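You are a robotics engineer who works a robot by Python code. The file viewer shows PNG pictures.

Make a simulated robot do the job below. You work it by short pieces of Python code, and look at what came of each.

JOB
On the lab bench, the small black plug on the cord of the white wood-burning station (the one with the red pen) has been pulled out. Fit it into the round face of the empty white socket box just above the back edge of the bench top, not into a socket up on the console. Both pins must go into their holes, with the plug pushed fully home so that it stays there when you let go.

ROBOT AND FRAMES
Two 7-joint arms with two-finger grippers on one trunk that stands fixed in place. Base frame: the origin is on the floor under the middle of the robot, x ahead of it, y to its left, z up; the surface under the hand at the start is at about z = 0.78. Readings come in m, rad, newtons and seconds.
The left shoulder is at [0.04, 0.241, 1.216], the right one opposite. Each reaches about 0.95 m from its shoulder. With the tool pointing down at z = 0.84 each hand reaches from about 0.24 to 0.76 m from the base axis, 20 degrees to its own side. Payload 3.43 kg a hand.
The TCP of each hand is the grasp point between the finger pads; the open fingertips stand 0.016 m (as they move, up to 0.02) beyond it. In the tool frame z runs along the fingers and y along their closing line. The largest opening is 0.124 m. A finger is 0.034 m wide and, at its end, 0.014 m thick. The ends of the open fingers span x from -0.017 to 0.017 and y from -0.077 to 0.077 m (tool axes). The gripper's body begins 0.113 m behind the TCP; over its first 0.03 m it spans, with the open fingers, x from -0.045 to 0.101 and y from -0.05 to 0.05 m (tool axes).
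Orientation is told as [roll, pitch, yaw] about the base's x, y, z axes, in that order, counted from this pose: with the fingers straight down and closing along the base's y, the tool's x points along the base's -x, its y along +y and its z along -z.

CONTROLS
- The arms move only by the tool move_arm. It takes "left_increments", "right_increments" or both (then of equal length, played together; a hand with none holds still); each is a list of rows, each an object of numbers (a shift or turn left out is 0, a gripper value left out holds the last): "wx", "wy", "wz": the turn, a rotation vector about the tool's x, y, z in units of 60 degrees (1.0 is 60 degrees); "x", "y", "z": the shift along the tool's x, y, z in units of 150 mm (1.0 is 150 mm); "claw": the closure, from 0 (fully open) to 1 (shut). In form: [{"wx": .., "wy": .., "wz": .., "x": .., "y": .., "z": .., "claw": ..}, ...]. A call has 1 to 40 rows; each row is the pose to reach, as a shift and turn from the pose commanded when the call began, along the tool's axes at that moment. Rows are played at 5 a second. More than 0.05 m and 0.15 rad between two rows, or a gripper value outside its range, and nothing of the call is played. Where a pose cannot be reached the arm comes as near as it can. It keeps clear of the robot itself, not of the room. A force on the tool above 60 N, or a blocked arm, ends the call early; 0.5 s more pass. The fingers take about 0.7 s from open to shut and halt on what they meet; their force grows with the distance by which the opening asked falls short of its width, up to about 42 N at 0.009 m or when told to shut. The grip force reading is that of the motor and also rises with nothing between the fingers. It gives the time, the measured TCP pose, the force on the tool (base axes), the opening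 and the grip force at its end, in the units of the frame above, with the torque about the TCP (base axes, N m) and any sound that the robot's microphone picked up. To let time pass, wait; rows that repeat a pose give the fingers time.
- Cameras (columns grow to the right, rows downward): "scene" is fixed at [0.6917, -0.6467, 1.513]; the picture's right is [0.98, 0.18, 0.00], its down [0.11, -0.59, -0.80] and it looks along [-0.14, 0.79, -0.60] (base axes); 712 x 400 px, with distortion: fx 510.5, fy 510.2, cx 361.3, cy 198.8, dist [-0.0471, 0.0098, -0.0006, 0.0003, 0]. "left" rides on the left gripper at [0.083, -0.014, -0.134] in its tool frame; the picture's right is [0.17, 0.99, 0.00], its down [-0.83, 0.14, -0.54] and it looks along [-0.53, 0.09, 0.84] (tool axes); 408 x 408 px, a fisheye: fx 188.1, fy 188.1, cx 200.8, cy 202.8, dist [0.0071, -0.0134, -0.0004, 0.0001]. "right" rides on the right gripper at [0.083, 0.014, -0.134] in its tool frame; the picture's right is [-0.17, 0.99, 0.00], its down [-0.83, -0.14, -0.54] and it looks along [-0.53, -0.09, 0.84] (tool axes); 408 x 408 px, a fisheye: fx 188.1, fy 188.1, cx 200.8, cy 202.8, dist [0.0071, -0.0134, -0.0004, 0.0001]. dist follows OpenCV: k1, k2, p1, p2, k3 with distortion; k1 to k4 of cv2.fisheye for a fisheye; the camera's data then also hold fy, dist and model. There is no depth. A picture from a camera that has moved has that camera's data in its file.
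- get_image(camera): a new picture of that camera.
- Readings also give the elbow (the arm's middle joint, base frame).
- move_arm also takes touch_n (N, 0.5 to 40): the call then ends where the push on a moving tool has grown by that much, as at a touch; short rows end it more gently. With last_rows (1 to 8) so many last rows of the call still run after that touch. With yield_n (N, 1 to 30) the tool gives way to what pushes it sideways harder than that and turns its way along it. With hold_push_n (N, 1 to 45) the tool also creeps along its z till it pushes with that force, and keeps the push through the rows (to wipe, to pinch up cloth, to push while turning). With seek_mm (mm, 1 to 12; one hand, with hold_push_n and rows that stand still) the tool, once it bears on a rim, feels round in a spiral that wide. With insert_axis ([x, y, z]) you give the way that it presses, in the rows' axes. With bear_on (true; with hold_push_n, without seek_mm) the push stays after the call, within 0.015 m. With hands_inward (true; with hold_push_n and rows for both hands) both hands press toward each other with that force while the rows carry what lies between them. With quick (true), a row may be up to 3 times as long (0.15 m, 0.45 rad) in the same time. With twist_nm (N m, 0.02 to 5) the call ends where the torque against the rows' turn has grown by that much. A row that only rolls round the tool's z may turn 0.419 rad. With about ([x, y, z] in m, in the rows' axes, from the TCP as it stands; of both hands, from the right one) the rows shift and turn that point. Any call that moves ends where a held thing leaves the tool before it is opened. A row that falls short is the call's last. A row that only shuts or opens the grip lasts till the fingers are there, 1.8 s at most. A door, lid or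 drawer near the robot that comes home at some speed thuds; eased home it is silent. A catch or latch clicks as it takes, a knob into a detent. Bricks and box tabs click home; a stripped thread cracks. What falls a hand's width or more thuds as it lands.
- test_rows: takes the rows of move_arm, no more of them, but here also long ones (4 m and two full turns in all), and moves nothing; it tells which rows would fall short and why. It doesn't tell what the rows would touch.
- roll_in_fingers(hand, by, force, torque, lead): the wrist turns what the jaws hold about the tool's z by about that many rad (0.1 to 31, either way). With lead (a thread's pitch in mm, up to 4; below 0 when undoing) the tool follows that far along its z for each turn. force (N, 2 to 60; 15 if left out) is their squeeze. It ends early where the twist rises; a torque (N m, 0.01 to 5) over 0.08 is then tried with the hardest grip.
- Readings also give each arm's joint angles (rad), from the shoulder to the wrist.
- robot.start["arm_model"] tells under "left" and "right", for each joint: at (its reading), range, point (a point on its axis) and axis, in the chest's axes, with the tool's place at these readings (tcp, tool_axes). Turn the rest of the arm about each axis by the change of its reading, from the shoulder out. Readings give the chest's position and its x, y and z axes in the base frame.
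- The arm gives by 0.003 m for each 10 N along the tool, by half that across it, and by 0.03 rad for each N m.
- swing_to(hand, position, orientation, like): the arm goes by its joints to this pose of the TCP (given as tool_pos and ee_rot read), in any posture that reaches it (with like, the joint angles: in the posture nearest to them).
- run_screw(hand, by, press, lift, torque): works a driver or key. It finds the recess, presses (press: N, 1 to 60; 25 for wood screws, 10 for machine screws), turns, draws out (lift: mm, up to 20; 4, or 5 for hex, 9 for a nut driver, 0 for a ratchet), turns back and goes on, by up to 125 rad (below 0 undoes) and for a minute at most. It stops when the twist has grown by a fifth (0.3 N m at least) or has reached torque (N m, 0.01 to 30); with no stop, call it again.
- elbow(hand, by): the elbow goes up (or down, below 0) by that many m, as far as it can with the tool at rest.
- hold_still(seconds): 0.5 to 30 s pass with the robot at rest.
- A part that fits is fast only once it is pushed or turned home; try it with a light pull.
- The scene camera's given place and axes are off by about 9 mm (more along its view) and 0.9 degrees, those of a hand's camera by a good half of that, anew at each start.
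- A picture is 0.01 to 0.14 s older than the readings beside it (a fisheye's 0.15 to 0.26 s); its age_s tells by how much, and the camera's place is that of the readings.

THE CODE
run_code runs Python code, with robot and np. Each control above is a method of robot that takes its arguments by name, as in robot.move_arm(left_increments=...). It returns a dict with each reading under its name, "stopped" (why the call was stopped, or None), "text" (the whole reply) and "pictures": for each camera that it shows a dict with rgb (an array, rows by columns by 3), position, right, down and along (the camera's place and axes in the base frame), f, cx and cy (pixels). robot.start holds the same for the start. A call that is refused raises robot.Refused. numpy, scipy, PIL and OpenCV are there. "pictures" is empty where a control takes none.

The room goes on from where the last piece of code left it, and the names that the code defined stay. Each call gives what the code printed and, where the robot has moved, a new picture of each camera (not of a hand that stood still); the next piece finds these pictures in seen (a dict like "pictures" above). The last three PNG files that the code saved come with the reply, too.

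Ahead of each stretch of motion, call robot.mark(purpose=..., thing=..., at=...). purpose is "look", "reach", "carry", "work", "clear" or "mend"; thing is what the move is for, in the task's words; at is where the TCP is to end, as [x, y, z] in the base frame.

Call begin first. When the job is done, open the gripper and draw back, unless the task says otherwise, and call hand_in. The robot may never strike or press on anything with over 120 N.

Request:
begin()

```text
The code runs in /workdir/runs/start0.
t: 0.0
left_tool_pos: [0.3054, 0.1475, 1.2036]
left_ee_rot: [-0.001, 0.002, 0.002]
left_force: [-0.4, 0.4, 0.7]
left_wrist_torque: [0.0, -0.03, -0.01]
left_finger_gap: 0.1241
left_gripper_force: 0.0
left_joint angles: [2.011, 0.744, -1.253, 2.227, -1.756, 2.295, -2.354]
left_elbow: [0.2994, 0.4659, 1.3476]
right_tool_pos: [0.3225, -0.1082, 1.1658]
right_ee_rot: [0.002, -0.001, -0.001]
right_force: [-0.4, 0.3, 0.1]
right_wrist_torque: [0.01, 0.03, 0.02]
right_finger_gap: 0.124
right_gripper_force: 0.1
right_joint angles: [1.976, 0.644, -1.354, 2.222, -1.763, 2.131, -2.218]
right_elbow: [0.3222, -0.4356, 1.3453]
chest position: [0.0002, 0.0011, 1.2157]
chest axes: [[1.0, 0.0, 0.0], [0.0, 1.0, 0.0], [0.0, 0.0, 1.0]]
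at 0 s; pictures: scene, right, left
```

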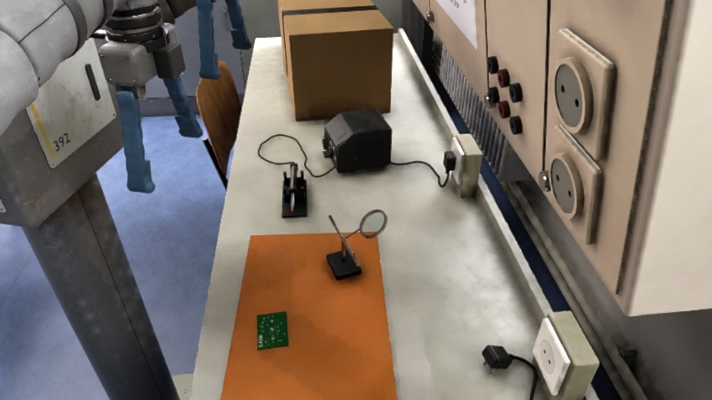

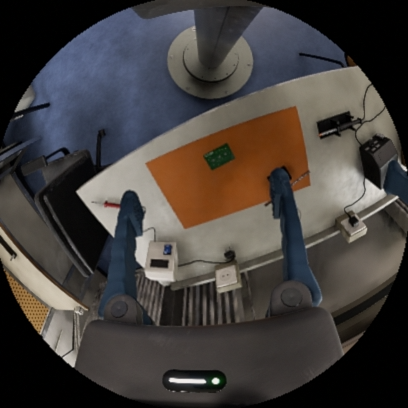

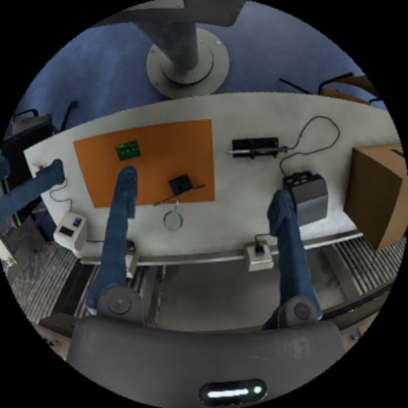

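```python
import cv2, json
from PIL import Image
from scipy.spatial.transform import Rotation as Rot
print({k:(v if k not in('pictures','text') else None) for k,v in robot.start.items()})
P0=robot.start['pictures']
for k,p in P0.items():
    print(k,{a:b for a,b in p.items() if a!='rgb'})
def crop(p,x0,y0,x1,y1,s,name,gain=1.0,gamma=1.0):
    im=p['rgb'][y0:y1,x0:x1]
    im=cv2.resize(im,None,fx=s,fy=s,interpolation=cv2.INTER_CUBIC)
    im=(np.clip((im/255.*gain),0,1)**gamma*255).astype(np.uint8).copy()
    st=10 if (x1-x0)<=200 else 25
    for x in range((x0+st-1)//st*st,x1,st):
        X=int((x-x0+0.5)*s); cv2.line(im,(X,0),(X,6),(255,255,0),1); cv2.putText(im,str(x),(X-10,17),0,0.33,(255,255,0),1)
    for y in range((y0+st-1)//st*st,y1,st):
        Y=int((y-y0+0.5)*s); cv2.line(im,(0,Y),(6,Y),(255,255,0),1); cv2.putText(im,str(y),(8,Y+4),0,0.33,(255,255,0),1)
    Image.fromarray(im).save(name)
crop(P0['scene'],460,290,620,400,6,'a.png',gamma=0.7)
crop(P0['right'],130,215,270,315,7,'b.png',gamma=0.7)
```

```text
{'stopped': None, 'text': None, 't': 0.0, 'left_tool_pos': [0.3054, 0.1475, 1.2036], 'left_ee_rot': [-0.001, 0.002, 0.002], 'left_force': [-0.4, 0.4, 0.7], 'left_wrist_torque': [0.0, -0.03, -0.01], 'left_finger_gap': 0.1241, 'left_gripper_force': 0.0, 'left_joint angles': [2.011, 0.744, -1.253, 2.227, -1.756, 2.295, -2.354], 'left_elbow': [0.2994, 0.4659, 1.3476], 'right_tool_pos': [0.3225, -0.1082, 1.1658], 'right_ee_rot': [0.002, -0.001, -0.001], 'right_force': [-0.4, 0.3, 0.1], 'right_wrist_torque': [0.01, 0.03, 0.02], 'right_finger_gap': 0.124, 'right_gripper_force': 0.1, 'right_joint angles': [1.976, 0.644, -1.354, 2.222, -1.763, 2.131, -2.218], 'right_elbow': [0.3222, -0.4356, 1.3453], 'chest position': [0.0002, 0.0011, 1.2157], 'chest axes': [[1.0, 0.0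, 0.0], [0.0, 1.0, 0.0], [0.0, 0.0, 1.0]], 'pictures': None, 'arm_model': {'left': {'at': [2.0101, 0.74281, -1.25384, 2.22687, -1.7565, 2.29528, -2.35393], 'range': [[-1.15192, 2.96706], [-0.40143, 2.56563], [-2.56563, 2.56563], [0.03491, 2.51327], [-2.86234, 2.86234], [-2.86234, 2.86234], [-3.00197, 3.00197]], 'point': [[0.04, 0.1683, 0.0], [0.04, 0.2412, 0.0], [0.1133, 0.3156, 0.0344], [0.2982, 0.4671, 0.1321], [0.3179, 0.3675, 0.1769], [0.3063, 0.1487, 0.2333], [0.3063, 0.1486, 0.1783]], 'axis': [[0.0, -1.0, 0.0], [-0.4252, 0.0, 0.9051], [-0.6667, -0.6763, -0.3132], [0.5949, -0.2296, -0.7703], [0.0509, 0.9672, -0.249], [0.6131, 0.6131, 0.4982], [0.0009, 0.0023, 1.0]], 'slides': [False, False, False, False, False, False, False], 'tcp': [0.3061, 0.1482, -0.0117], 'tool_axes': [[-1.0, -0.0018, 0.0009], [-0.0018, 1.0, -0.0023], [-0.0009, -0.0023, -1.0]]}, 'right': {'at': [1.97519, 0.64455, -1.3542, 2.2218, -1.76331, 2.13087, -2.21901], 'range': [[-1.15192, 2.96706], [-0.40143, 2.56563], [-2.56563, 2.56563], [0.03491, 2.51327], [-2.86234, 2.86234], [-2.86234, 2.86234], [-3.00197, 3.00197]], 'point': [[0.04, -0.1684, 0.0], [0.04, -0.2413, 0.0], [0.1207, -0.3073, 0.0346], [0.3234, -0.4369, 0.1286], [0.3414, -0.3322, 0.1605], [0.3225, -0.1093, 0.1945], [0.3224, -0.1092, 0.1395]], 'axis': [[0.0, -1.0, 0.0], [0.3935, 0.0, -0.9193], [0.7349, -0.6009, 0.3145], [-0.503, -0.1718, 0.847], [-0.0834, 0.9851, 0.1503], [-0.6895, 0.5254, -0.4985], [-0.0009, 0.0021, -1.0]], 'slides': [False, False, False, False, False, False, False], 'tcp': [0.3223, -0.1088, -0.0505], 'tool_axes': [[-1.0, 0.0023, 0.0009], [0.0023, 1.0, 0.0021], [-0.0009, 0.0021, -1.0]]}}}
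scene {'position': array([ 0.6917, -0.6467,  1.513 ]), 'right': array([0.9841, 0.1777, 0.    ]), 'down': array([ 0.1058, -0.5857, -0.8036]), 'along': array([-0.1428,  0.7908, -0.5951]), 'f': 510.5, 'cx': 361.3, 'cy': 198.8, 'fy': 510.2, 'dist': array([-0.0471,  0.0098, -0.0006,  0.0003,  0.    ]), 'model': 'radial', 'age_s': 0.1}
right {'position': array([ 0.2391, -0.094 ,  1.299 ]), 'right': array([0.1678, 0.9858, 0.0025]), 'down': array([ 0.83  , -0.1426,  0.5392]), 'along': array([ 0.5319, -0.0884, -0.8422]), 'f': 188.1, 'cx': 200.8, 'cy': 202.8, 'fy': 188.1, 'dist': array([ 0.0071, -0.0134, -0.0004,  0.0001]), 'model': 'fisheye', 'age_s': 0.169}
left {'position': array([0.2249, 0.1333, 1.338 ]), 'right': array([-0.1662,  0.9861, -0.0015]), 'down': array([0.8307, 0.1408, 0.5387]), 'along': array([ 0.5313,  0.0883, -0.8425]), 'f': 188.1, 'cx': 200.8, 'cy': 202.8, 'fy': 188.1, 'dist': array([ 0.0071, -0.0134, -0.0004,  0.0001]), 'model': 'fisheye', 'age_s': 0.194}
at 0 s; pictures: a.png, b.png
```

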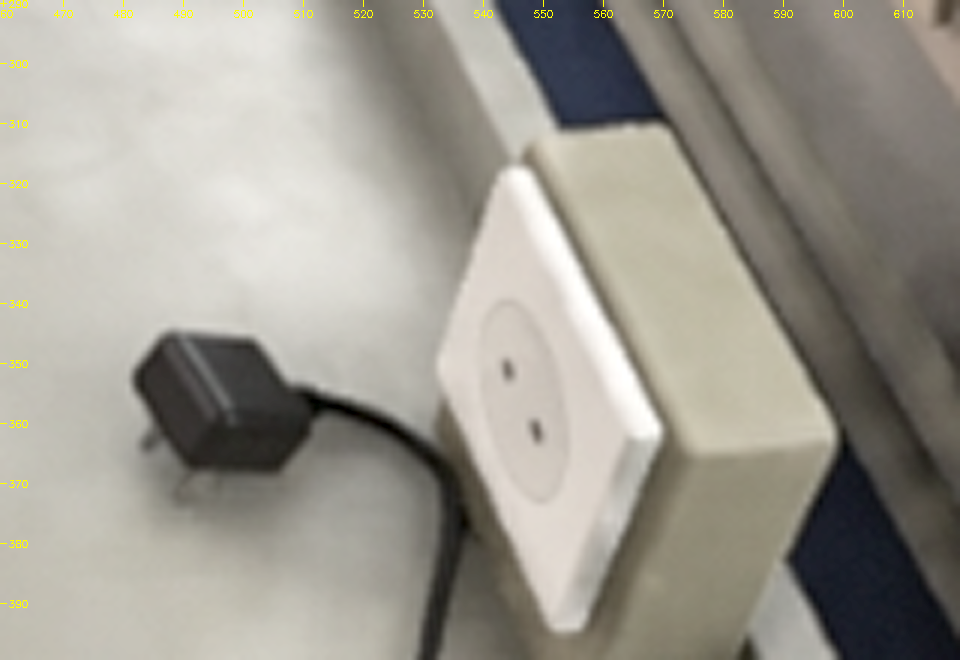

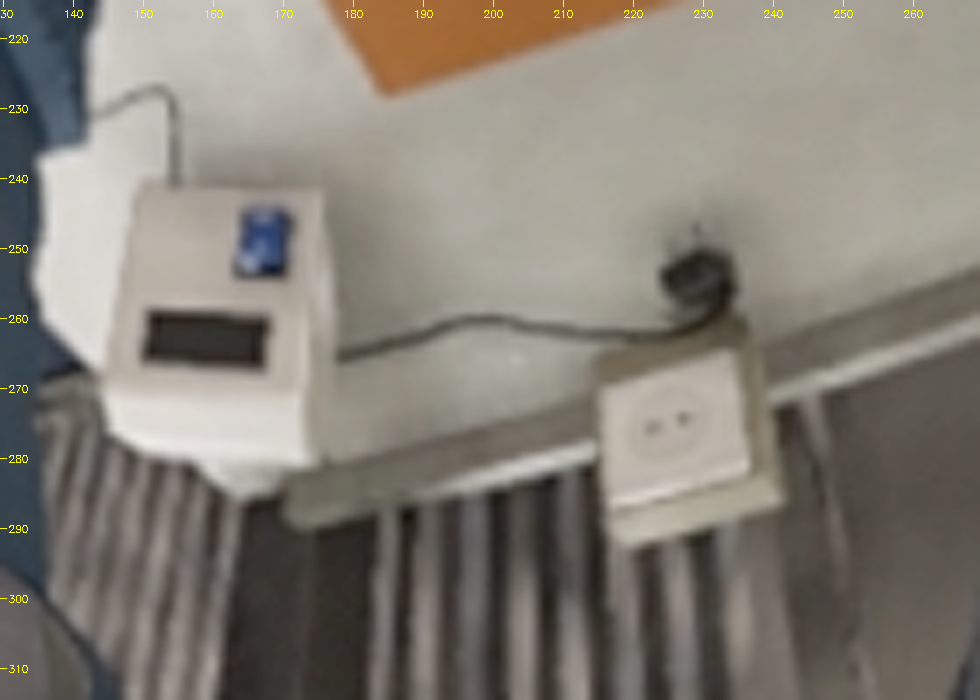

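```python
def ray(p,u,v):
    K=np.array([[p['f'],0,p['cx']],[0,p['fy'],p['cy']],[0,0,1.]])
    pt=np.array([[[u,v]]],float)
    if p['model']=='fisheye': n=cv2.fisheye.undistortPoints(pt,K,np.array(p['dist'],float))[0,0]
    else: n=cv2.undistortPoints(pt,K,np.array(p['dist'],float))[0,0]
    d=n[0]*np.array(p['right'])+n[1]*np.array(p['down'])+np.array(p['along'])
    return np.array(p['position']),d/np.linalg.norm(d)
def proj(p,X):
    X=np.atleast_2d(np.array(X,float))
    Rm=np.array([p['right'],p['down'],p['along']])
    c=(X-p['position'])@Rm.T
    K=np.array([[p['f'],0,p['cx']],[0,p['fy'],p['cy']],[0,0,1.]])
    if p['model']=='fisheye': o,_=cv2.fisheye.projectPoints(c[None],np.zeros(3),np.zeros(3),K,np.array(p['dist'],float))
    else: o,_=cv2.projectPoints(c,np.zeros(3),np.zeros(3),K,np.array(p['dist'],float))
    return o.reshape(-1,2)
def onz(p,u,v,z):
    o,d=ray(p,u,v); return o+d*(z-o[2])/d[2]
def tri(*obs):
    A=np.zeros((3,3));b=np.zeros(3);rs=[ray(*o) for o in obs]
    for o,d in rs:
        M=np.eye(3)-np.outer(d,d);A+=M;b+=M@o
    X=np.linalg.solve(A,b)
    return X.round(4),[round(float(np.linalg.norm(np.cross(X-o,d))),4) for o,d in rs]
def avg(cam,n=8):
    ps=[robot.get_image(camera=cam)['pictures'][cam] for i in range(n)]
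    p=dict(ps[-1]);p['rgb']=np.mean([q['rgb'].astype(np.float32) for q in ps],0)
    return p
np.set_printoptions(precision=4,suppress=True)
S=avg('scene');R0=avg('right');L0=avg('left')
print('hole L',tri((S,544,351),(R0,227.3,274.2)))
print('hole R',tri((S,548.8,361.3),(R0,222.8,275.5)))
print('plate TL',tri((S,544,317),(R0,236.6,281.5)))
print('plate TR',tri((S,567,362),(R0,216.6,286.3)))
print('plate BL',tri((S,532,351),(R0,234.3,264.4)))
print('plate BR',tri((S,552,394.5),(R0,215.6,269.5)))
print('plug',tri((S,496,356),(R0,229,254.5)))
print('mat',tri((S,251,235),(R0,296,107),(L0,211,119.5)),tri((S,377.5,232),(R0,310,185),(L0,215,201)))
crop(S,470,330,540,385,14,'a.png',gamma=0.5)
crop(S,425,125,495,205,11,'b.png',gamma=0.6)
crop(R0,210,238,250,295,16,'c.png',gamma=0.6)
```

```text
hole L (array([ 0.8915, -0.0953,  0.8373]), [0.0035, 0.0035])
hole R (array([ 0.8969, -0.1144,  0.8374]), [0.0033, 0.0033])
plate TL (array([ 0.8854, -0.0629,  0.8827]), [0.0047, 0.0047])
plate TR (array([ 0.9107, -0.1441,  0.8791]), [0.0031, 0.0031])
plate BL (array([ 0.8849, -0.0616,  0.7939]), [0.0052, 0.0052])
plate BR (array([ 0.9087, -0.1432,  0.7924]), [0.003, 0.003])
plug (array([ 0.8243, -0.0788,  0.7873]), [0.0038, 0.0038])
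mat (array([0.2918, 0.1761, 0.7635]), [0.0048, 0.0062, 0.0016]) (array([0.5708, 0.2449, 0.7588]), [0.0056, 0.0059, 0.003])
at 0 s; pictures: a.png, b.png, c.png
```

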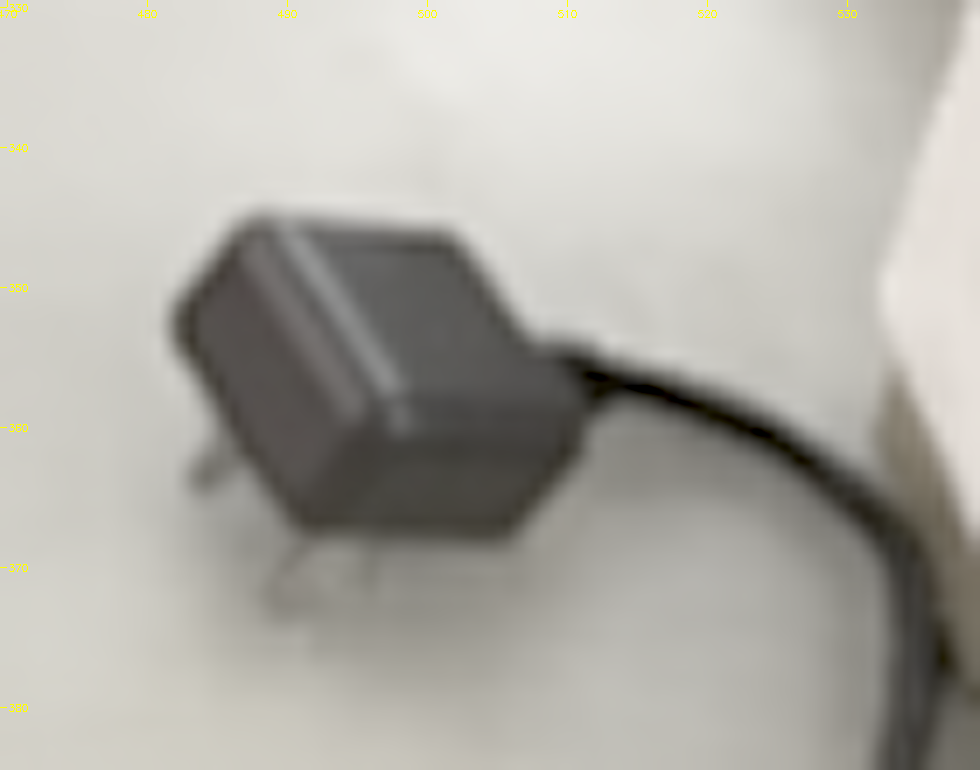

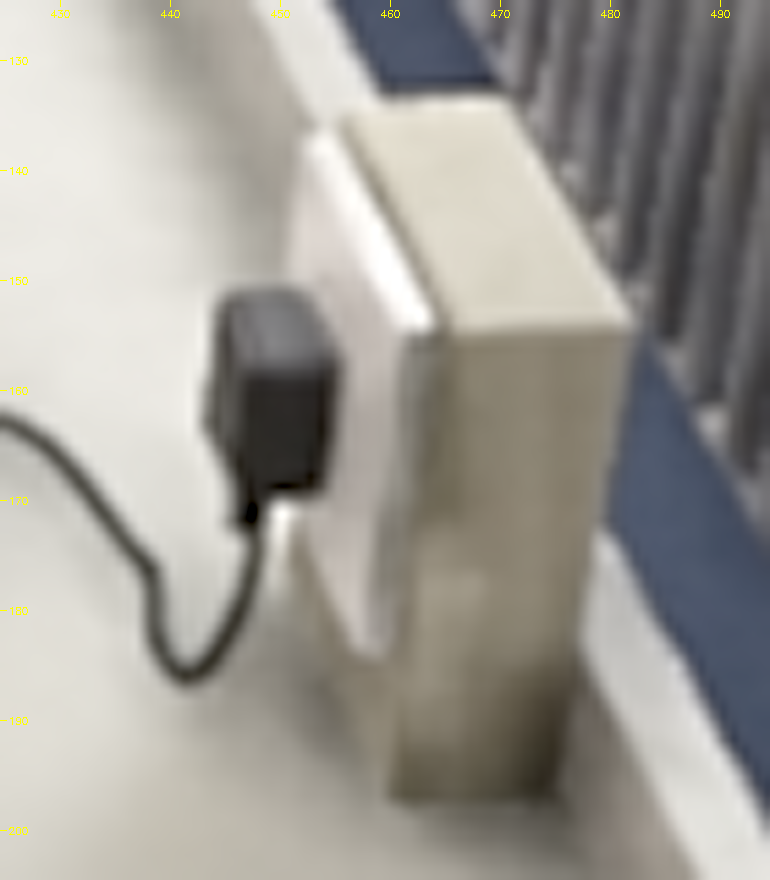

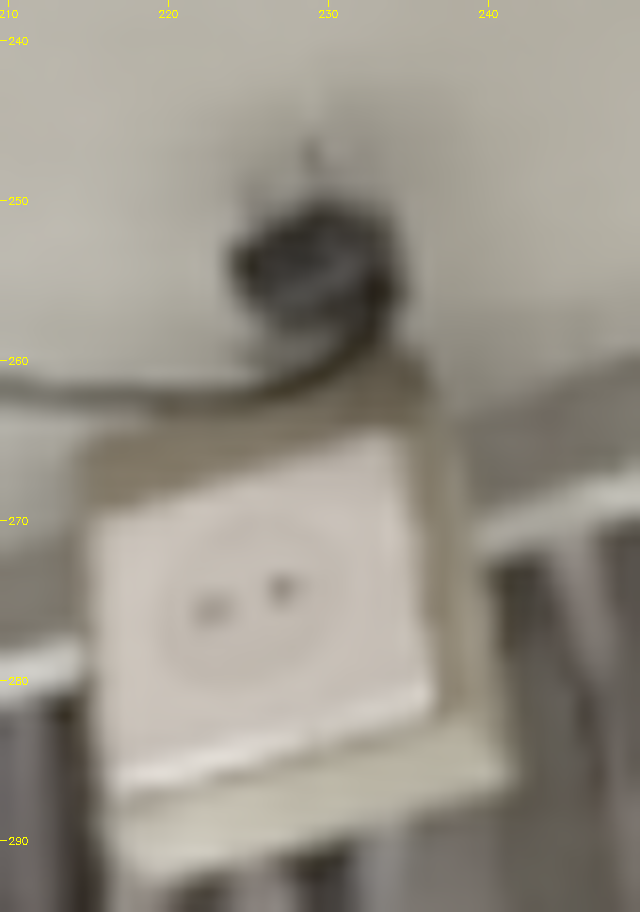

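```python
crop(R0,60,60,408,330,3,'a.png',gamma=0.7)
crop(L0,0,70,408,320,3,'b.png',gamma=0.6)
crop(S,0,0,712,400,2,'c.png',gamma=0.8)
print(robot.start['text'])
print([a for a in dir(robot) if not a.startswith('_')])
```

```text
t: 0.0
left_tool_pos: [0.3054, 0.1475, 1.2036]
left_ee_rot: [-0.001, 0.002, 0.002]
left_force: [-0.4, 0.4, 0.7]
left_wrist_torque: [0.0, -0.03, -0.01]
left_finger_gap: 0.1241
left_gripper_force: 0.0
left_joint angles: [2.011, 0.744, -1.253, 2.227, -1.756, 2.295, -2.354]
left_elbow: [0.2994, 0.4659, 1.3476]
right_tool_pos: [0.3225, -0.1082, 1.1658]
right_ee_rot: [0.002, -0.001, -0.001]
right_force: [-0.4, 0.3, 0.1]
right_wrist_torque: [0.01, 0.03, 0.02]
right_finger_gap: 0.124
right_gripper_force: 0.1
right_joint angles: [1.976, 0.644, -1.354, 2.222, -1.763, 2.131, -2.218]
right_elbow: [0.3222, -0.4356, 1.3453]
chest position: [0.0002, 0.0011, 1.2157]
chest axes: [[1.0, 0.0, 0.0], [0.0, 1.0, 0.0], [0.0, 0.0, 1.0]]
['Refused', 'start']
at 0 s; pictures: a.png, b.png, c.png
```

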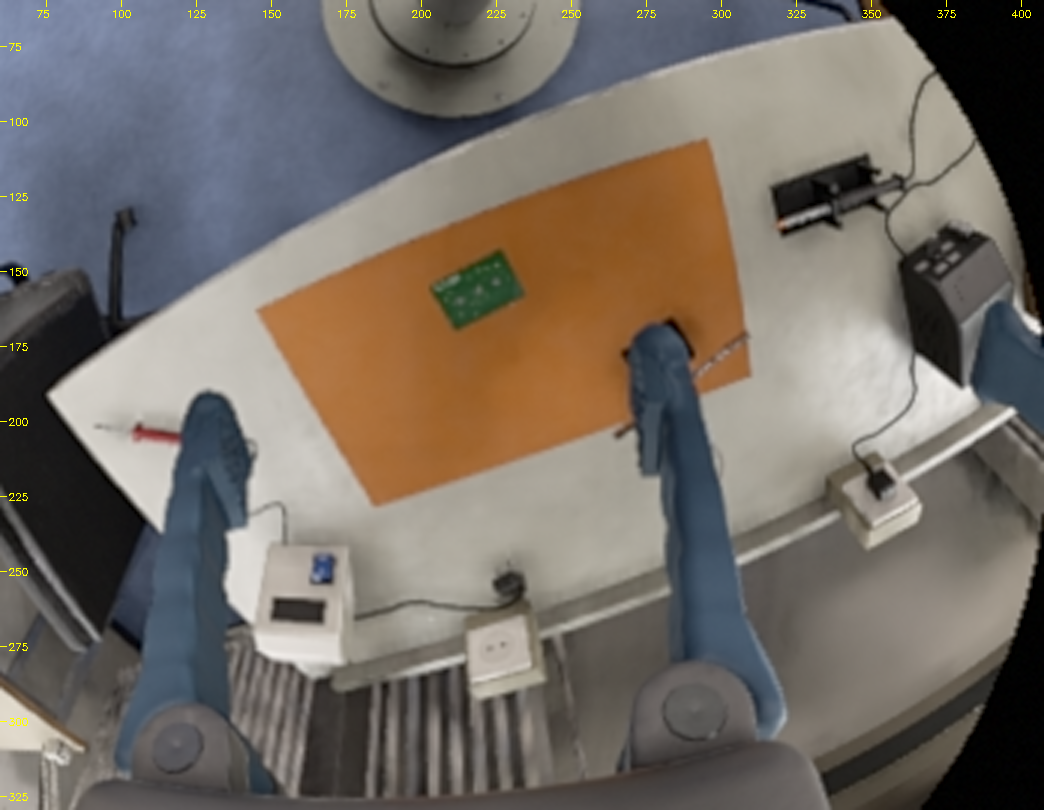

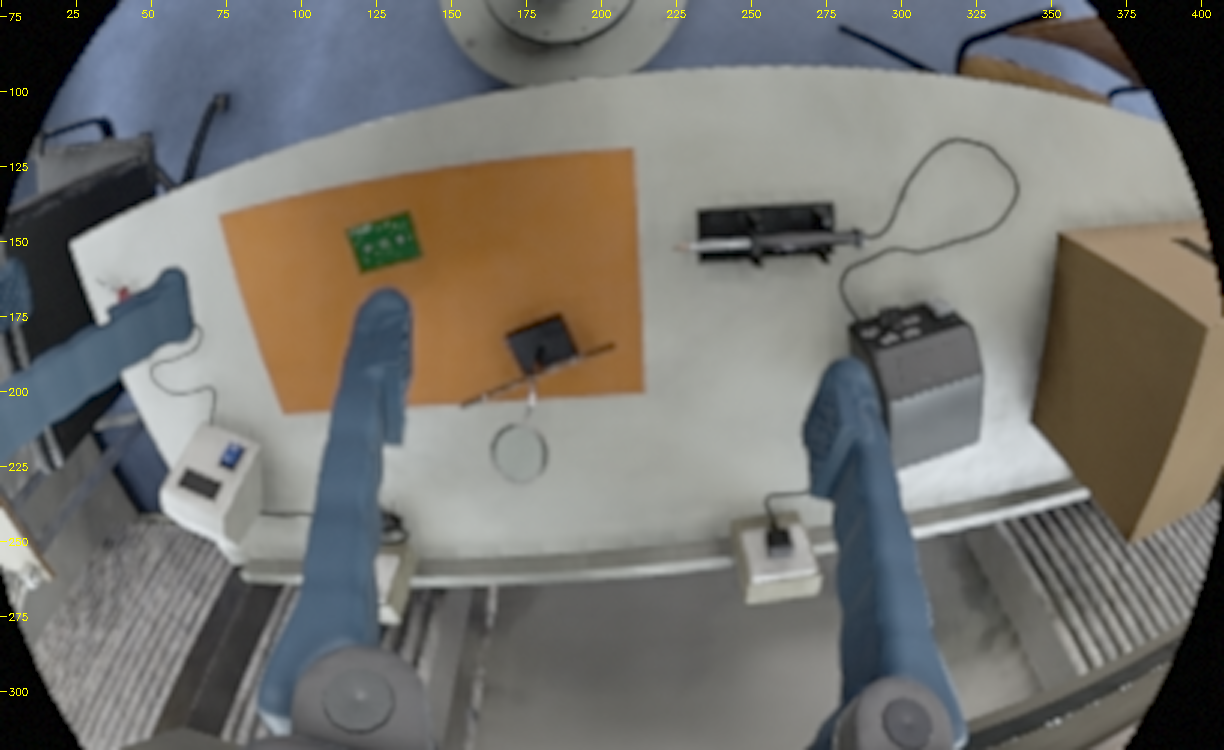

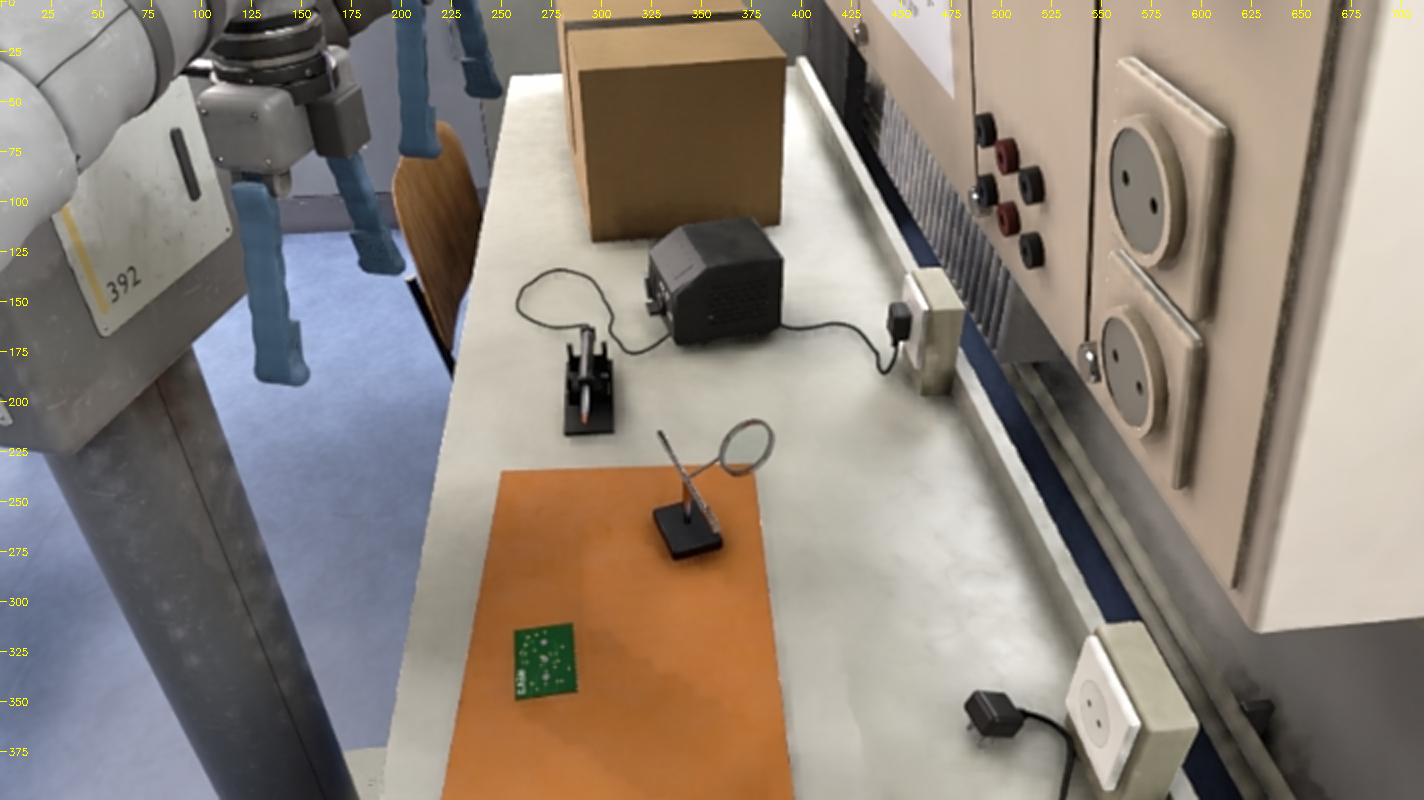

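```python
from scipy.optimize import least_squares
RT0=np.diag([-1.,1,-1])
def Rof(e): return Rot.from_euler('xyz',e).as_matrix()@RT0
def eof(R): return Rot.from_matrix(R@RT0.T).as_euler('xyz')
def corr(p,c):
    q=dict(p);M=np.array([p['right'],p['down'],p['along']]).T
    q['position']=p['position']+M@c[:3]
    M=M@Rot.from_rotvec(c[3:]).as_matrix()
    q['right'],q['down'],q['along']=M.T
    return q
V={'S':(S,0),'R0':(R0,1),'L0':(L0,2)}
OB={
'mA':dict(S=(250,235.3),R0=(295.8,106),L0=(210.7,119.3)),
'mB':dict(S=(377.5,232.5),R0=(309.7,184.6),L0=(214.3,200.3)),
'mC':dict(R0=(145.3,162.5),L0=(73,141.3)),
'mD':dict(R0=(184.7,228.3),L0=(94.3,207.3)),
'p1':dict(S=(257,315),R0=(226.7,142.7),L0=(136.3,140)),
'p2':dict(S=(286,311.5),R0=(234,158.3),L0=(140.3,155.7)),
'p3':dict(S=(288.5,345.5),R0=(211.3,169.3),L0=(119.7,160.3)),
'p4':dict(S=(257.3,349.5),R0=(202.8,154),L0=(115,145)),
'b1':dict(S=(481.7,154),R0=(349.5,242),L0=(249,270.5)),
'b2':dict(S=(470,133.2),R0=(366.5,232.5),L0=(273,268.3)),
'b3':dict(S=(460,197.3),R0=(335,220),L0=(244,242)),
'hL':dict(S=(544,351),R0=(227.2,274.3)),
'hR':dict(S=(548.8,361.3),R0=(222.7,275.5)),
'c1':dict(S=(570,310),R0=(241.7,286.3)),
'c2':dict(S=(599.3,362.7),R0=(218.3,292.8)),
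}
def ba(V,OB):
    names=list(OB)
    X0=np.array([tri(*[(V[k][0],*uv) for k,uv in OB[n].items()])[0] for n in names])
    def res(x):
        c=x[:18].reshape(3,6);X=x[19:].reshape(-1,3);r=[]
        C={k:corr(p,c[i]) for k,(p,i) in V.items()}
        for n,Xi in zip(names,X):
            for k,uv in OB[n].items(): r+=list((proj(C[k],Xi)[0]-uv)/0.4)
            if n[0]=='m': r.append((Xi[2]-x[18]-0.001)/0.0005)
            if n[0]=='p': r.append((Xi[2]-x[18]-0.003)/0.001)
        r+=list(c[0]/np.array([.005,.005,.008,.009,.009,.009]))
        for i in(1,2): r+=list(c[i]/np.array([.003,.003,.004,.005,.005,.005]))
        return np.array(r)
    s=least_squares(res,np.r_[np.zeros(18),0.77,X0.ravel()],x_scale=0.01)
    return s.x[:18].reshape(3,6),s.x[18],dict(zip(names,s.x[19:].reshape(-1,3))),s
cc,zt,PX,s=ba(V,OB)
print(cc,zt,s.cost)
for n in PX: print(n,PX[n])
for a,b in(('mC','mA'),('mD','mB'),('c2','b2')):
    d=PX[b]-PX[a];print(np.degrees(np.arctan2(-d[0],d[1])),np.linalg.norm(d))
Sc=corr(S,cc[0]);Rc=corr(R0,cc[1])
for uv in [(178,265.5),(198,260),(215,262),(226,262),(232,258),(176,241),(148,241),(173,282)]: print(uv,onz(Rc,*uv,zt+0.005))
print('pins',onz(Sc,484,363.5,zt+.002),onz(Sc,489,372,zt+.002),onz(Rc,229,246.5,zt+.002))
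```

```text
[[-0.0058  0.0023  0.001   0.0106  0.0062 -0.0103]
 [-0.0017  0.0023 -0.0001 -0.0021 -0.0015 -0.0041]
 [ 0.0026  0.0004  0.0015 -0.0008  0.0001 -0.0015]] 0.765555978997046 27.02570788304339
mA [0.2913 0.1761 0.7668]
mB [0.5695 0.2427 0.7663]
mC [ 0.4057 -0.2973  0.7665]
mD [ 0.6812 -0.2315  0.7666]
p1 [ 0.3862 -0.0451  0.7688]
p2 [ 0.4376 -0.0279  0.7696]
p3 [ 0.464  -0.1015  0.7684]
p4 [ 0.4119 -0.1196  0.7677]
b1 [0.7881 0.4261 0.8926]
b2 [0.76   0.5203 0.8956]
b3 [0.7527 0.4099 0.7727]
hL [ 0.8885 -0.0953  0.8474]
hR [ 0.894  -0.114   0.8471]
c1 [ 0.9247 -0.0424  0.8926]
c2 [ 0.9522 -0.1413  0.8941]
13.58740564053022 0.4870170246269099
13.253168333827611 0.487163196021103
16.203279608146186 0.6890206405939296
(178, 265.5) [ 0.8907 -0.3093  0.7706]
(198, 260) [ 0.8648 -0.2133  0.7706]
(215, 262) [ 0.8915 -0.1423  0.7706]
(226, 262) [ 0.9011 -0.0943  0.7706]
(232, 258) [ 0.8789 -0.0665  0.7706]
(176, 241) [ 0.737  -0.2786  0.7706]
(148, 241) [ 0.7224 -0.3932  0.7706]
(173, 282) [ 1.0228 -0.3698  0.7706]
pins [ 0.8068 -0.0746  0.7676] [ 0.8151 -0.0907  0.7676] [ 0.8065 -0.0746  0.7676]
at 0 s; pictures: none, as the robot has not moved
```

```python
def plugR(yaw,pit):
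    # columns: c (cord way), w (left), a (pins); pit = pins' angle below horizontal along yaw
    h=np.array([np.cos(yaw),np.sin(yaw),0]);w=np.array([-np.sin(yaw),np.cos(yaw),0]);z=np.array([0,0,1.])
    a=h*np.cos(pit)-z*np.sin(pit);c=h*np.cos(pit-np.pi/2)-z*np.sin(pit-np.pi/2)
    return c,w,a
def ppts(x):
    o=x[:3];c,w,a=plugR(x[3],x[4]);W,H1,H2,D,L=x[5:]
    return np.array([o-a*D-c*H1+w*W/2,o-a*D+c*H2+w*W/2,o-a*D+c*H2-w*W/2,o-a*D-c*H1-w*W/2,o-c*H1+w*W/2,o-c*H1-w*W/2,o+c*H2-w*W/2,o+a*L+w*.0095,o+a*L-w*.0095])
uv=np.array([(487.8,344.5),(501.8,345.8),(512,359),(497,359),(481.3,352.3),(491,367.5),(505.8,368),(483.7,364),(488.7,372.5)])
def res(x):
    X=ppts(x)
    return np.r_[((proj(Sc,X)-uv)/0.5).ravel(),(X[7,2]-zt-.001)/.0005,(X[6,2]-zt)/.001,(x[9]-.019)/.002]
s=least_squares(res,[.82,-.08,.785,.47,2.1,.036,.018,.018,.02,.019],x_scale=.01)
print(s.x,np.degrees(s.x[3:5]),s.cost);print(s.fun);print(ppts(s.x))
```

```text
[ 0.8176 -0.0761  0.7808  0.5899  2.1245  0.0307  0.0161  0.0248  0.02
  0.0173] [ 33.8005 121.7232] 15.670316638960296
[-0.8528  0.7465  0.3065  0.9447  1.2751  1.3652  2.0095 -0.6973 -1.3113
  1.7691  0.0358 -0.8722 -0.1171 -0.2923 -2.0246 -1.5299  0.5952 -1.4196
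 -1.0928  2.1582 -0.827 ]
[[ 0.8065 -0.0651  0.8063]
 [ 0.8354 -0.0458  0.7848]
 [ 0.8525 -0.0713  0.7848]
 [ 0.8236 -0.0906  0.8063]
 [ 0.7978 -0.071   0.7892]
 [ 0.8148 -0.0965  0.7892]
 [ 0.8437 -0.0771  0.7677]
 [ 0.8048 -0.0733  0.766 ]
 [ 0.8154 -0.0891  0.766 ]]
at 0 s; pictures: none, as the robot has not moved
```

```python
from scipy.spatial.transform import Slerp, RotationSpline
from scipy.interpolate import CubicSpline, PchipInterpolator
rad=np.radians
def toolR(yaw,pit,flip=False):
    yaw,pit=rad(yaw),rad(pit)
    z=np.array([np.cos(yaw)*np.cos(pit),np.sin(yaw)*np.cos(pit),-np.sin(pit)]);y=np.array([-np.sin(yaw),np.cos(yaw),0])
    if flip:y=-y
    return np.array([np.cross(y,z),y,z]).T
cmd=dict(p=np.array(robot.start['right_tool_pos']),R=Rof(robot.start['right_ee_rot']),c=0.)
def torows(poses):
    rows=[]
    for p,R,c in poses:
        d=cmd['R'].T@(p-cmd['p'])/.15;w=Rot.from_matrix(cmd['R'].T@R).as_rotvec()/rad(60)
        r=dict(x=d[0],y=d[1],z=d[2],wx=w[0],wy=w[1],wz=w[2])
        if c is not None:r['claw']=float(np.clip(c,0,1))
        rows.append({k:float(v) for k,v in r.items()})
    return rows
def path(wps,n,claw=None,ts=None):
    ps=[cmd['p']]+[np.array(w[0],float) for w in wps];Rs=Rot.from_matrix([cmd['R']]+[w[1] for w in wps])
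    if ts is None:
        d=[np.linalg.norm(ps[i+1]-ps[i])+0.15*(Rs[i].inv()*Rs[i+1]).magnitude()+1e-6 for i in range(len(wps))]
        ts=np.r_[0,np.cumsum(d)]/np.sum(d);ts[-1]=1
    f=PchipInterpolator(ts,ps);g=Slerp(ts,Rs)
    u=np.arange(1,n+1)/n;u=np.clip(0.3*u+0.7*(3*u**2-2*u**3),0,1)
    return [(f(t),g(t).as_matrix(),None if claw is None else cmd['c']+(claw-cmd['c'])*t) for t in u]
def show(r):
    print({k.replace('right_',''):v for k,v in r.items() if k not in('pictures','text') and not k.startswith('left') and not k.startswith('chest')})
def play(poses,**kw):
    global last
    r=robot.move_arm(right_increments=torows(poses),**kw);last=r
    if r['stopped'] or 'hold_push_n' in kw or 'yield_n' in kw: cmd['p']=np.array(r['right_tool_pos']);cmd['R']=Rof(r['right_ee_rot'])
    else: cmd['p'],cmd['R']=poses[-1][0].copy(),poses[-1][1].copy()
    if poses[-1][2] is not None: cmd['c']=poses[-1][2]
    show(r);return r
def test(poses): print(robot.test_rows(right_increments=torows(poses))['text'])
for pit in (40,48,55,62):
    print('pick',pit);test(path([([.82,-.074,.795],toolR(31,pit))],20))
for pit in (30,40,50,60):
    print('ins',pit);test(path([([.7,-.14,.85],toolR(-60,90)),([.868,-.11,.855],toolR(13.5,pit,True))],38))
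for x in(.68,.70,.72):
    print('regrip',x);test(path([([x,-.15,.80],toolR(-20,90))],20))
```

```text
pick 40
right hand would fall short: row 20 (row 20: joint 7 at its end (1 is at the shoulder); short by 0.011 m and 0.017 rad; another posture of the arm reaches the last pose)
pick 48
right hand would fall short: row 18, 19, 20 (row 18: joint 7 at its end (1 is at the shoulder); short by 0.006 m and 0.017 rad; another posture of the arm reaches the last pose)
pick 55
right hand would fall short: row 17, 18, 19, 20 (row 17: joint 7 at its end (1 is at the shoulder); short by 0.015 m and 0.017 rad; another posture of the arm reaches the last pose)
pick 62
right hand would fall short: row 16, 17, 18, 19, 20 (row 16: joint 7 at its end (1 is at the shoulder); short by 0.022 m and 0.017 rad; no clear posture reaches the last pose from here)
ins 30
every row is in reach
ins 40
every row is in reach
ins 50
every row is in reach
ins 60
right hand would fall short: row 25, 26, 27, 28, 29, 30, 31, 32, 33, 34, 35, 36, 37, 38 (row 25: the arm is stretched; short by 0.006 m and 0.035 rad; no clear posture reaches the last pose from here)
regrip 0.68
every row is in reach
regrip 0.7
every row is in reach
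regrip 0.72
right hand would fall short: row 20 (row 20: joint 7 at its end (1 is at the shoulder); short by 0.006 m and 0.0 rad; no clear posture reaches the last pose from here; it does with the tool turned by [0.105, -0.244, 0.0] rad about the base axes)
at 0 s; pictures: scene
```

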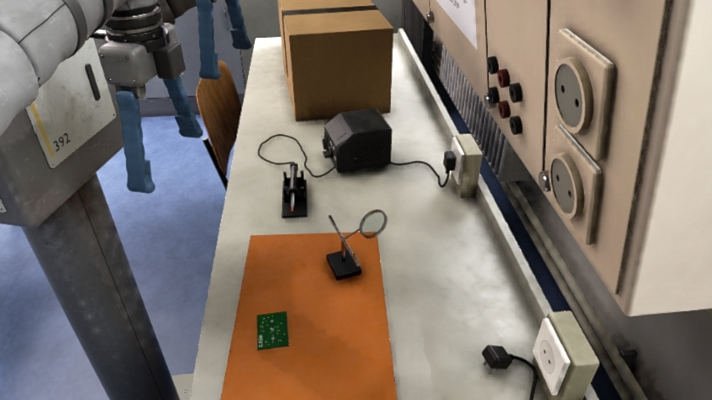

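```python
AM=robot.start['arm_model']['right'];CH=np.array(robot.start['chest position'])
q0=np.array(AM['at']);lim=np.array(AM['range']);AP=np.array(AM['point']);AX=np.array(AM['axis']);AX/=np.linalg.norm(AX,axis=1)[:,None]
def fk(q):
    R=np.eye(3);t=np.zeros(3);pts=[]
    for i in range(7):
        pts.append(R@AP[i]+t+CH)
        Ri=cv2.Rodrigues(AX[i]*(q[i]-q0[i]))[0]
        t=t+R@(AP[i]-Ri@AP[i]);R=R@Ri
    return R@AM['tcp']+t+CH,R@np.array(AM['tool_axes']).T,np.array(pts)
def ik(p,R,qi,ez=None):
    def res(q):
        a,b,pts=fk(q)
        return np.r_[a-p,.2*cv2.Rodrigues(b.T@R)[0].ravel(),1e-4*(q-qi),0 if ez is None else .05*(pts[3,2]-ez)]
    s=least_squares(res,np.clip(qi,lim[:,0]+.01,lim[:,1]-.01),bounds=lim.T)
    return s.x,np.linalg.norm(s.fun[:6])
for q4 in(.035,.1,.2,.3,.5,.7):
    q=q0.copy();q[3]=q4;pts=fk(q)[2];print(q4,np.linalg.norm(pts[5]-pts[1]))
rng=np.random.default_rng(0)
def sols(p,R,n=25):
    out=[]
    for i in range(n):
        q,e=ik(np.array(p),R,rng.uniform(lim[:,0],lim[:,1]))
        if e<1e-3: out.append(np.r_[q,fk(q)[2][3]])
    out.sort(key=lambda a:(a[5]>0,a[2]))
    for o in out: print(o.round(2))
print('pick');sols([.82,-.074,.795],toolR(31,44))
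print('regrip');sols([.69,-.14,.795],toolR(-20,90),15)
print('ins');sols([.868,-.11,.855],toolR(13.5,32,True),15)
```

```text
0.035 0.699929304956647
0.1 0.7011960150742447
0.2 0.7017017714976773
0.3 0.7004576186877342
0.5 0.6927365059600219
0.7 0.6781103692546546
pick
[ 1.07  0.18 -1.18  0.67  1.34 -0.65 -0.01  0.37 -0.28  1.05]
[ 1.02  0.16 -1.    0.67  1.24 -0.71 -0.04  0.36 -0.27  1.04]
[ 0.96  0.11 -0.76  0.67  1.09 -0.79 -0.1   0.35 -0.26  1.02]
[ 0.92  0.06 -0.55  0.67  0.96 -0.86 -0.16  0.35 -0.24  1.02]
[ 0.88 -0.05 -0.21  0.67  0.75 -0.94 -0.28  0.34 -0.22  1.01]
[ 1.43 -0.33  2.4   0.67 -1.   -0.65 -1.38  0.39 -0.14  1.14]
[ 1.45  0.07 -2.54  0.67 -0.07  0.2   2.24  0.4  -0.25  1.15]
[ 1.4   0.13 -2.3   0.67 -0.74  0.24  2.66  0.4  -0.26  1.13]
[ 1.    0.14 -0.91  0.67 -2.35  0.74  2.69  0.36 -0.27  1.03]
[ 0.97  0.11 -0.78  0.67 -2.45  0.79  2.64  0.35 -0.26  1.03]
[ 0.95 -0.33  0.72  0.67  2.75  1.02  1.92  0.34 -0.14  1.03]
[ 0.95 -0.33  0.72  0.67  2.75  1.02  1.92  0.34 -0.14  1.03]
[ 1.41 -0.34  2.35  0.67  1.83  0.67  1.43  0.38 -0.14  1.14]
[ 1.46 -0.29  2.56  0.67  1.7   0.59  1.41  0.39 -0.15  1.15]
regrip
[ 1.35  0.17 -1.72  0.67  2.03 -1.53  1.32  0.4  -0.27  1.13]
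[ 1.34  0.17 -1.68  0.67  2.   -1.55  1.32  0.4  -0.27  1.13]
[ 1.18  0.15 -1.16  0.67  1.61 -1.78  1.37  0.38 -0.27  1.09]
[ 1.13  0.12 -0.97  0.67  1.47 -1.85  1.37  0.38 -0.26  1.07]
[ 1.06  0.06 -0.72  0.67  1.27 -1.94  1.35  0.37 -0.24  1.06]
[ 1.4   0.16 -1.88  0.67 -1.83  1.46 -2.7   0.4  -0.27  1.15]
[ 1.36  0.17 -1.73  0.67 -2.    1.53 -2.72  0.4  -0.27  1.13]
ins
[ 1.5   0.11 -2.45  0.76  0.44 -0.23 -1.09  0.4  -0.26  1.16]
[ 1.36  0.21 -1.99  0.76  0.69 -0.33 -1.74  0.39 -0.29  1.13]
[ 1.24  0.24 -1.63  0.76  0.72 -0.43 -2.07  0.38 -0.3   1.1 ]
[ 0.89  0.04 -0.47  0.76  0.48 -0.67 -2.88  0.34 -0.24  1.01]
[ 0.95 -0.37  0.73  0.76  0.02 -0.71  2.59  0.34 -0.13  1.03]
[ 0.97 -0.39  0.8   0.76 -0.01 -0.71  2.54  0.34 -0.12  1.04]
[ 1.31  0.23 -1.84  0.76 -2.62  0.37  1.07  0.39 -0.29  1.11]
[ 0.99  0.16 -0.88  0.76 -2.85  0.6   0.24  0.36 -0.27  1.03]
[ 0.98  0.15 -0.84  0.76 -2.86  0.61  0.2   0.35 -0.27  1.03]
[ 0.9  -0.32  0.53  0.76  2.86  0.73 -0.8   0.33 -0.14  1.02]
[ 1.52 -0.34  2.56  0.76  2.42  0.39 -2.1   0.39 -0.14  1.17]
at 0 s; pictures: none, as the robot has not moved
```

```python
def ik3(p,R,qi,q3):
    def res(q):
        a,b,pts=fk(q)
        return np.r_[a-p,.2*cv2.Rodrigues(b.T@R)[0].ravel(),q[2]-q3]
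    l=lim.copy();l[6]=[-7,7];l[4]=[-5,2];l[5,0]=0
    s=least_squares(res,qi,bounds=l.T);return s.x,np.linalg.norm(s.fun)
for yaw in(31,22,13):
  for pit in(40,46):
    print(yaw,pit)
    for q3 in(-2.4,-2.1,-1.8,-1.4,-1.0):
        q,e=ik3(np.array([.82,-.074,.795]),toolR(yaw,pit),np.array([1.2,.15,q3,.7,-1.8,.6,-3.3]),q3);print('  ',q.round(2),round(e,4))
for flip in(False,True):
  for pit in(30,36):
    print('ins',flip,pit)
    for q3 in(-2.1,-1.8,-1.4,-1.0,-.5):
        q,e=ik3(np.array([.868,-.11,.855]),toolR(13.5,pit,flip),np.array([1.2,.15,q3,.7,-2.5,.6,-2.5+3.14*flip]),q3);print('  ',q.round(2),round(e,4))
```

```text
31 40
   [ 1.42  0.13 -2.4   0.72 -0.06  0.11 -4.15] 0.0
   [ 1.34  0.19 -2.1   0.72 -1.14  0.18 -3.39] 0.0
   [ 1.25  0.23 -1.8   0.72 -1.59  0.3  -3.28] 0.0
   [ 1.11  0.24 -1.4   0.72 -1.95  0.47 -3.36] 0.0
   [ 0.98  0.19 -1.    0.72 -2.25  0.63 -3.53] 0.0
31 46
   [ 1.42  0.09 -2.4   0.63 -0.57  0.28 -3.72] 0.0
   [ 1.35  0.14 -2.1   0.63 -1.13  0.36 -3.48] 0.0
   [ 1.27  0.18 -1.8   0.63 -1.53  0.47 -3.41] 0.0
   [ 1.15  0.18 -1.4   0.63 -1.94  0.61 -3.46] 0.0
   [ 1.04  0.14 -1.    0.63 -2.28  0.76 -3.58] 0.0
22 40
   [ 1.44  0.12 -2.4   0.81 -2.35  0.15 -1.76] 0.0
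   [ 1.35  0.19 -2.1   0.81 -2.22  0.26 -2.24] 0.0
   [ 1.25  0.23 -1.8   0.81 -2.28  0.38 -2.52] 0.0
   [ 1.1   0.23 -1.4   0.81 -2.44  0.53 -2.82] 0.0
   [ 0.95  0.18 -1.    0.81 -2.63  0.66 -3.1 ] 0.0
22 46
   [ 1.45  0.08 -2.4   0.72 -1.38  0.24 -2.75] 0.0
   [ 1.37  0.14 -2.1   0.72 -1.74  0.37 -2.75] 0.0
   [ 1.27  0.18 -1.8   0.72 -2.    0.49 -2.84] 0.0
   [ 1.14  0.19 -1.4   0.72 -2.3   0.65 -3.01] 0.0
   [ 1.01  0.14 -1.    0.72 -2.58  0.78 -3.21] 0.0
13 40
   [ 1.45  0.08 -2.4   0.84 -2.5   0.34 -1.59] 0.0
   [ 1.36  0.16 -2.1   0.84 -2.53  0.45 -1.92] 0.0
   [ 1.25  0.2  -1.8   0.84 -2.61  0.54 -2.18] 0.0
   [ 1.09  0.21 -1.4   0.84 -2.76  0.66 -2.49] 0.0
   [ 0.94  0.15 -1.    0.84 -2.93  0.75 -2.78] 0.0
13 46
   [ 1.46  0.05 -2.4   0.75 -1.9   0.35 -2.17] 0.0
   [ 1.37  0.12 -2.1   0.75 -2.12  0.48 -2.32] 0.0
   [ 1.27  0.16 -1.8   0.75 -2.32  0.6  -2.48] 0.0
   [ 1.13  0.16 -1.4   0.75 -2.57  0.74 -2.7 ] 0.0
   [ 1.    0.11 -1.    0.75 -2.83  0.85 -2.92] 0.0
ins False 30
   [ 1.39  0.2  -2.1   0.78 -2.83  0.31 -1.59] 0.0
   [ 1.29  0.24 -1.8   0.78 -2.77  0.37 -1.97] 0.0
   [ 1.14  0.24 -1.4   0.78 -2.77  0.45 -2.39] 0.0
   [ 1.01  0.19 -1.    0.78 -2.85  0.54 -2.75] 0.0
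   [ 0.88  0.06 -0.5   0.78 -3.    0.62 -3.17] 0.0
ins False 36
   [ 1.41  0.17 -2.1   0.72 -2.24  0.32 -2.15] 0.0
   [ 1.32  0.21 -1.8   0.72 -2.35  0.42 -2.38] 0.0
   [ 1.18  0.21 -1.4   0.72 -2.53  0.55 -2.66] 0.0
   [ 1.06  0.17 -1.    0.72 -2.73  0.65 -2.92] 0.0
   [ 0.94  0.04 -0.5   0.72 -2.99  0.75 -3.25] 0.0
ins True 30
   [ 1.39  0.2  -2.1   0.78 -2.83  0.31  1.55] 0.0
   [ 1.29  0.24 -1.8   0.78 -2.76  0.37  1.17] 0.0
   [ 1.14  0.24 -1.4   0.78 -2.77  0.45  0.75] 0.0
   [ 1.01  0.19 -1.    0.78 -2.85  0.54  0.39] 0.0
   [ 0.88  0.06 -0.5   0.78 -3.    0.62 -0.03] 0.0
ins True 36
   [ 1.41  0.17 -2.1   0.72 -2.24  0.32  0.99] 0.0
   [ 1.32  0.21 -1.8   0.72 -2.35  0.42  0.76] 0.0
   [ 1.18  0.21 -1.4   0.72 -2.53  0.55  0.48] 0.0
   [ 1.06  0.17 -1.    0.72 -2.73  0.65  0.22] 0.0
   [ 0.94  0.04 -0.5   0.72 -2.99  0.75 -0.1 ] 0.0
at 0 s; pictures: none, as the robot has not moved
```

```python
Rg=toolR(20,43)
G=np.array([.82,-.074,.795])
pre=G-0.05*Rg[:,2]+[0,0,.025]
test(path([(pre,Rg),(G,Rg)],24,claw=.45))
ps=path([(pre,Rg)],17,claw=.45)
t=robot.test_rows(right_increments=torows(ps))['text'];print(pre,t)
if 'every row' in t:
    robot.mark(purpose='reach',thing='small black plug',at=G.tolist())
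    r=play(ps)
    S1=avg('scene');R1=avg('right')
    crop(R1,110,110,300,300,5,'a.png',gamma=0.7)
    crop(S1,420,270,610,400,5,'b.png',gamma=0.7)
```

```text
every row is in reach
[ 0.7856 -0.0865  0.8541] every row is in reach
{'stopped': None, 't': 4.2, 'tool_pos': [0.7848, -0.089, 0.8544], 'ee_rot': [0.001, -0.823, 0.346], 'force': [0.6, 0.7, 0.3], 'wrist_torque': [0.01, 0.01, 0.02], 'finger_gap': 0.0666, 'gripper_force': 0.0, 'joint angles': [1.257, 0.412, -1.592, 1.182, -2.545, 0.742, -2.541], 'elbow': [0.369, -0.3602, 1.1067], "right joints allow a turn about the tool's z of": [6.109, -1.571]}
at 4 s; pictures: scene, right, a.png, b.png
```

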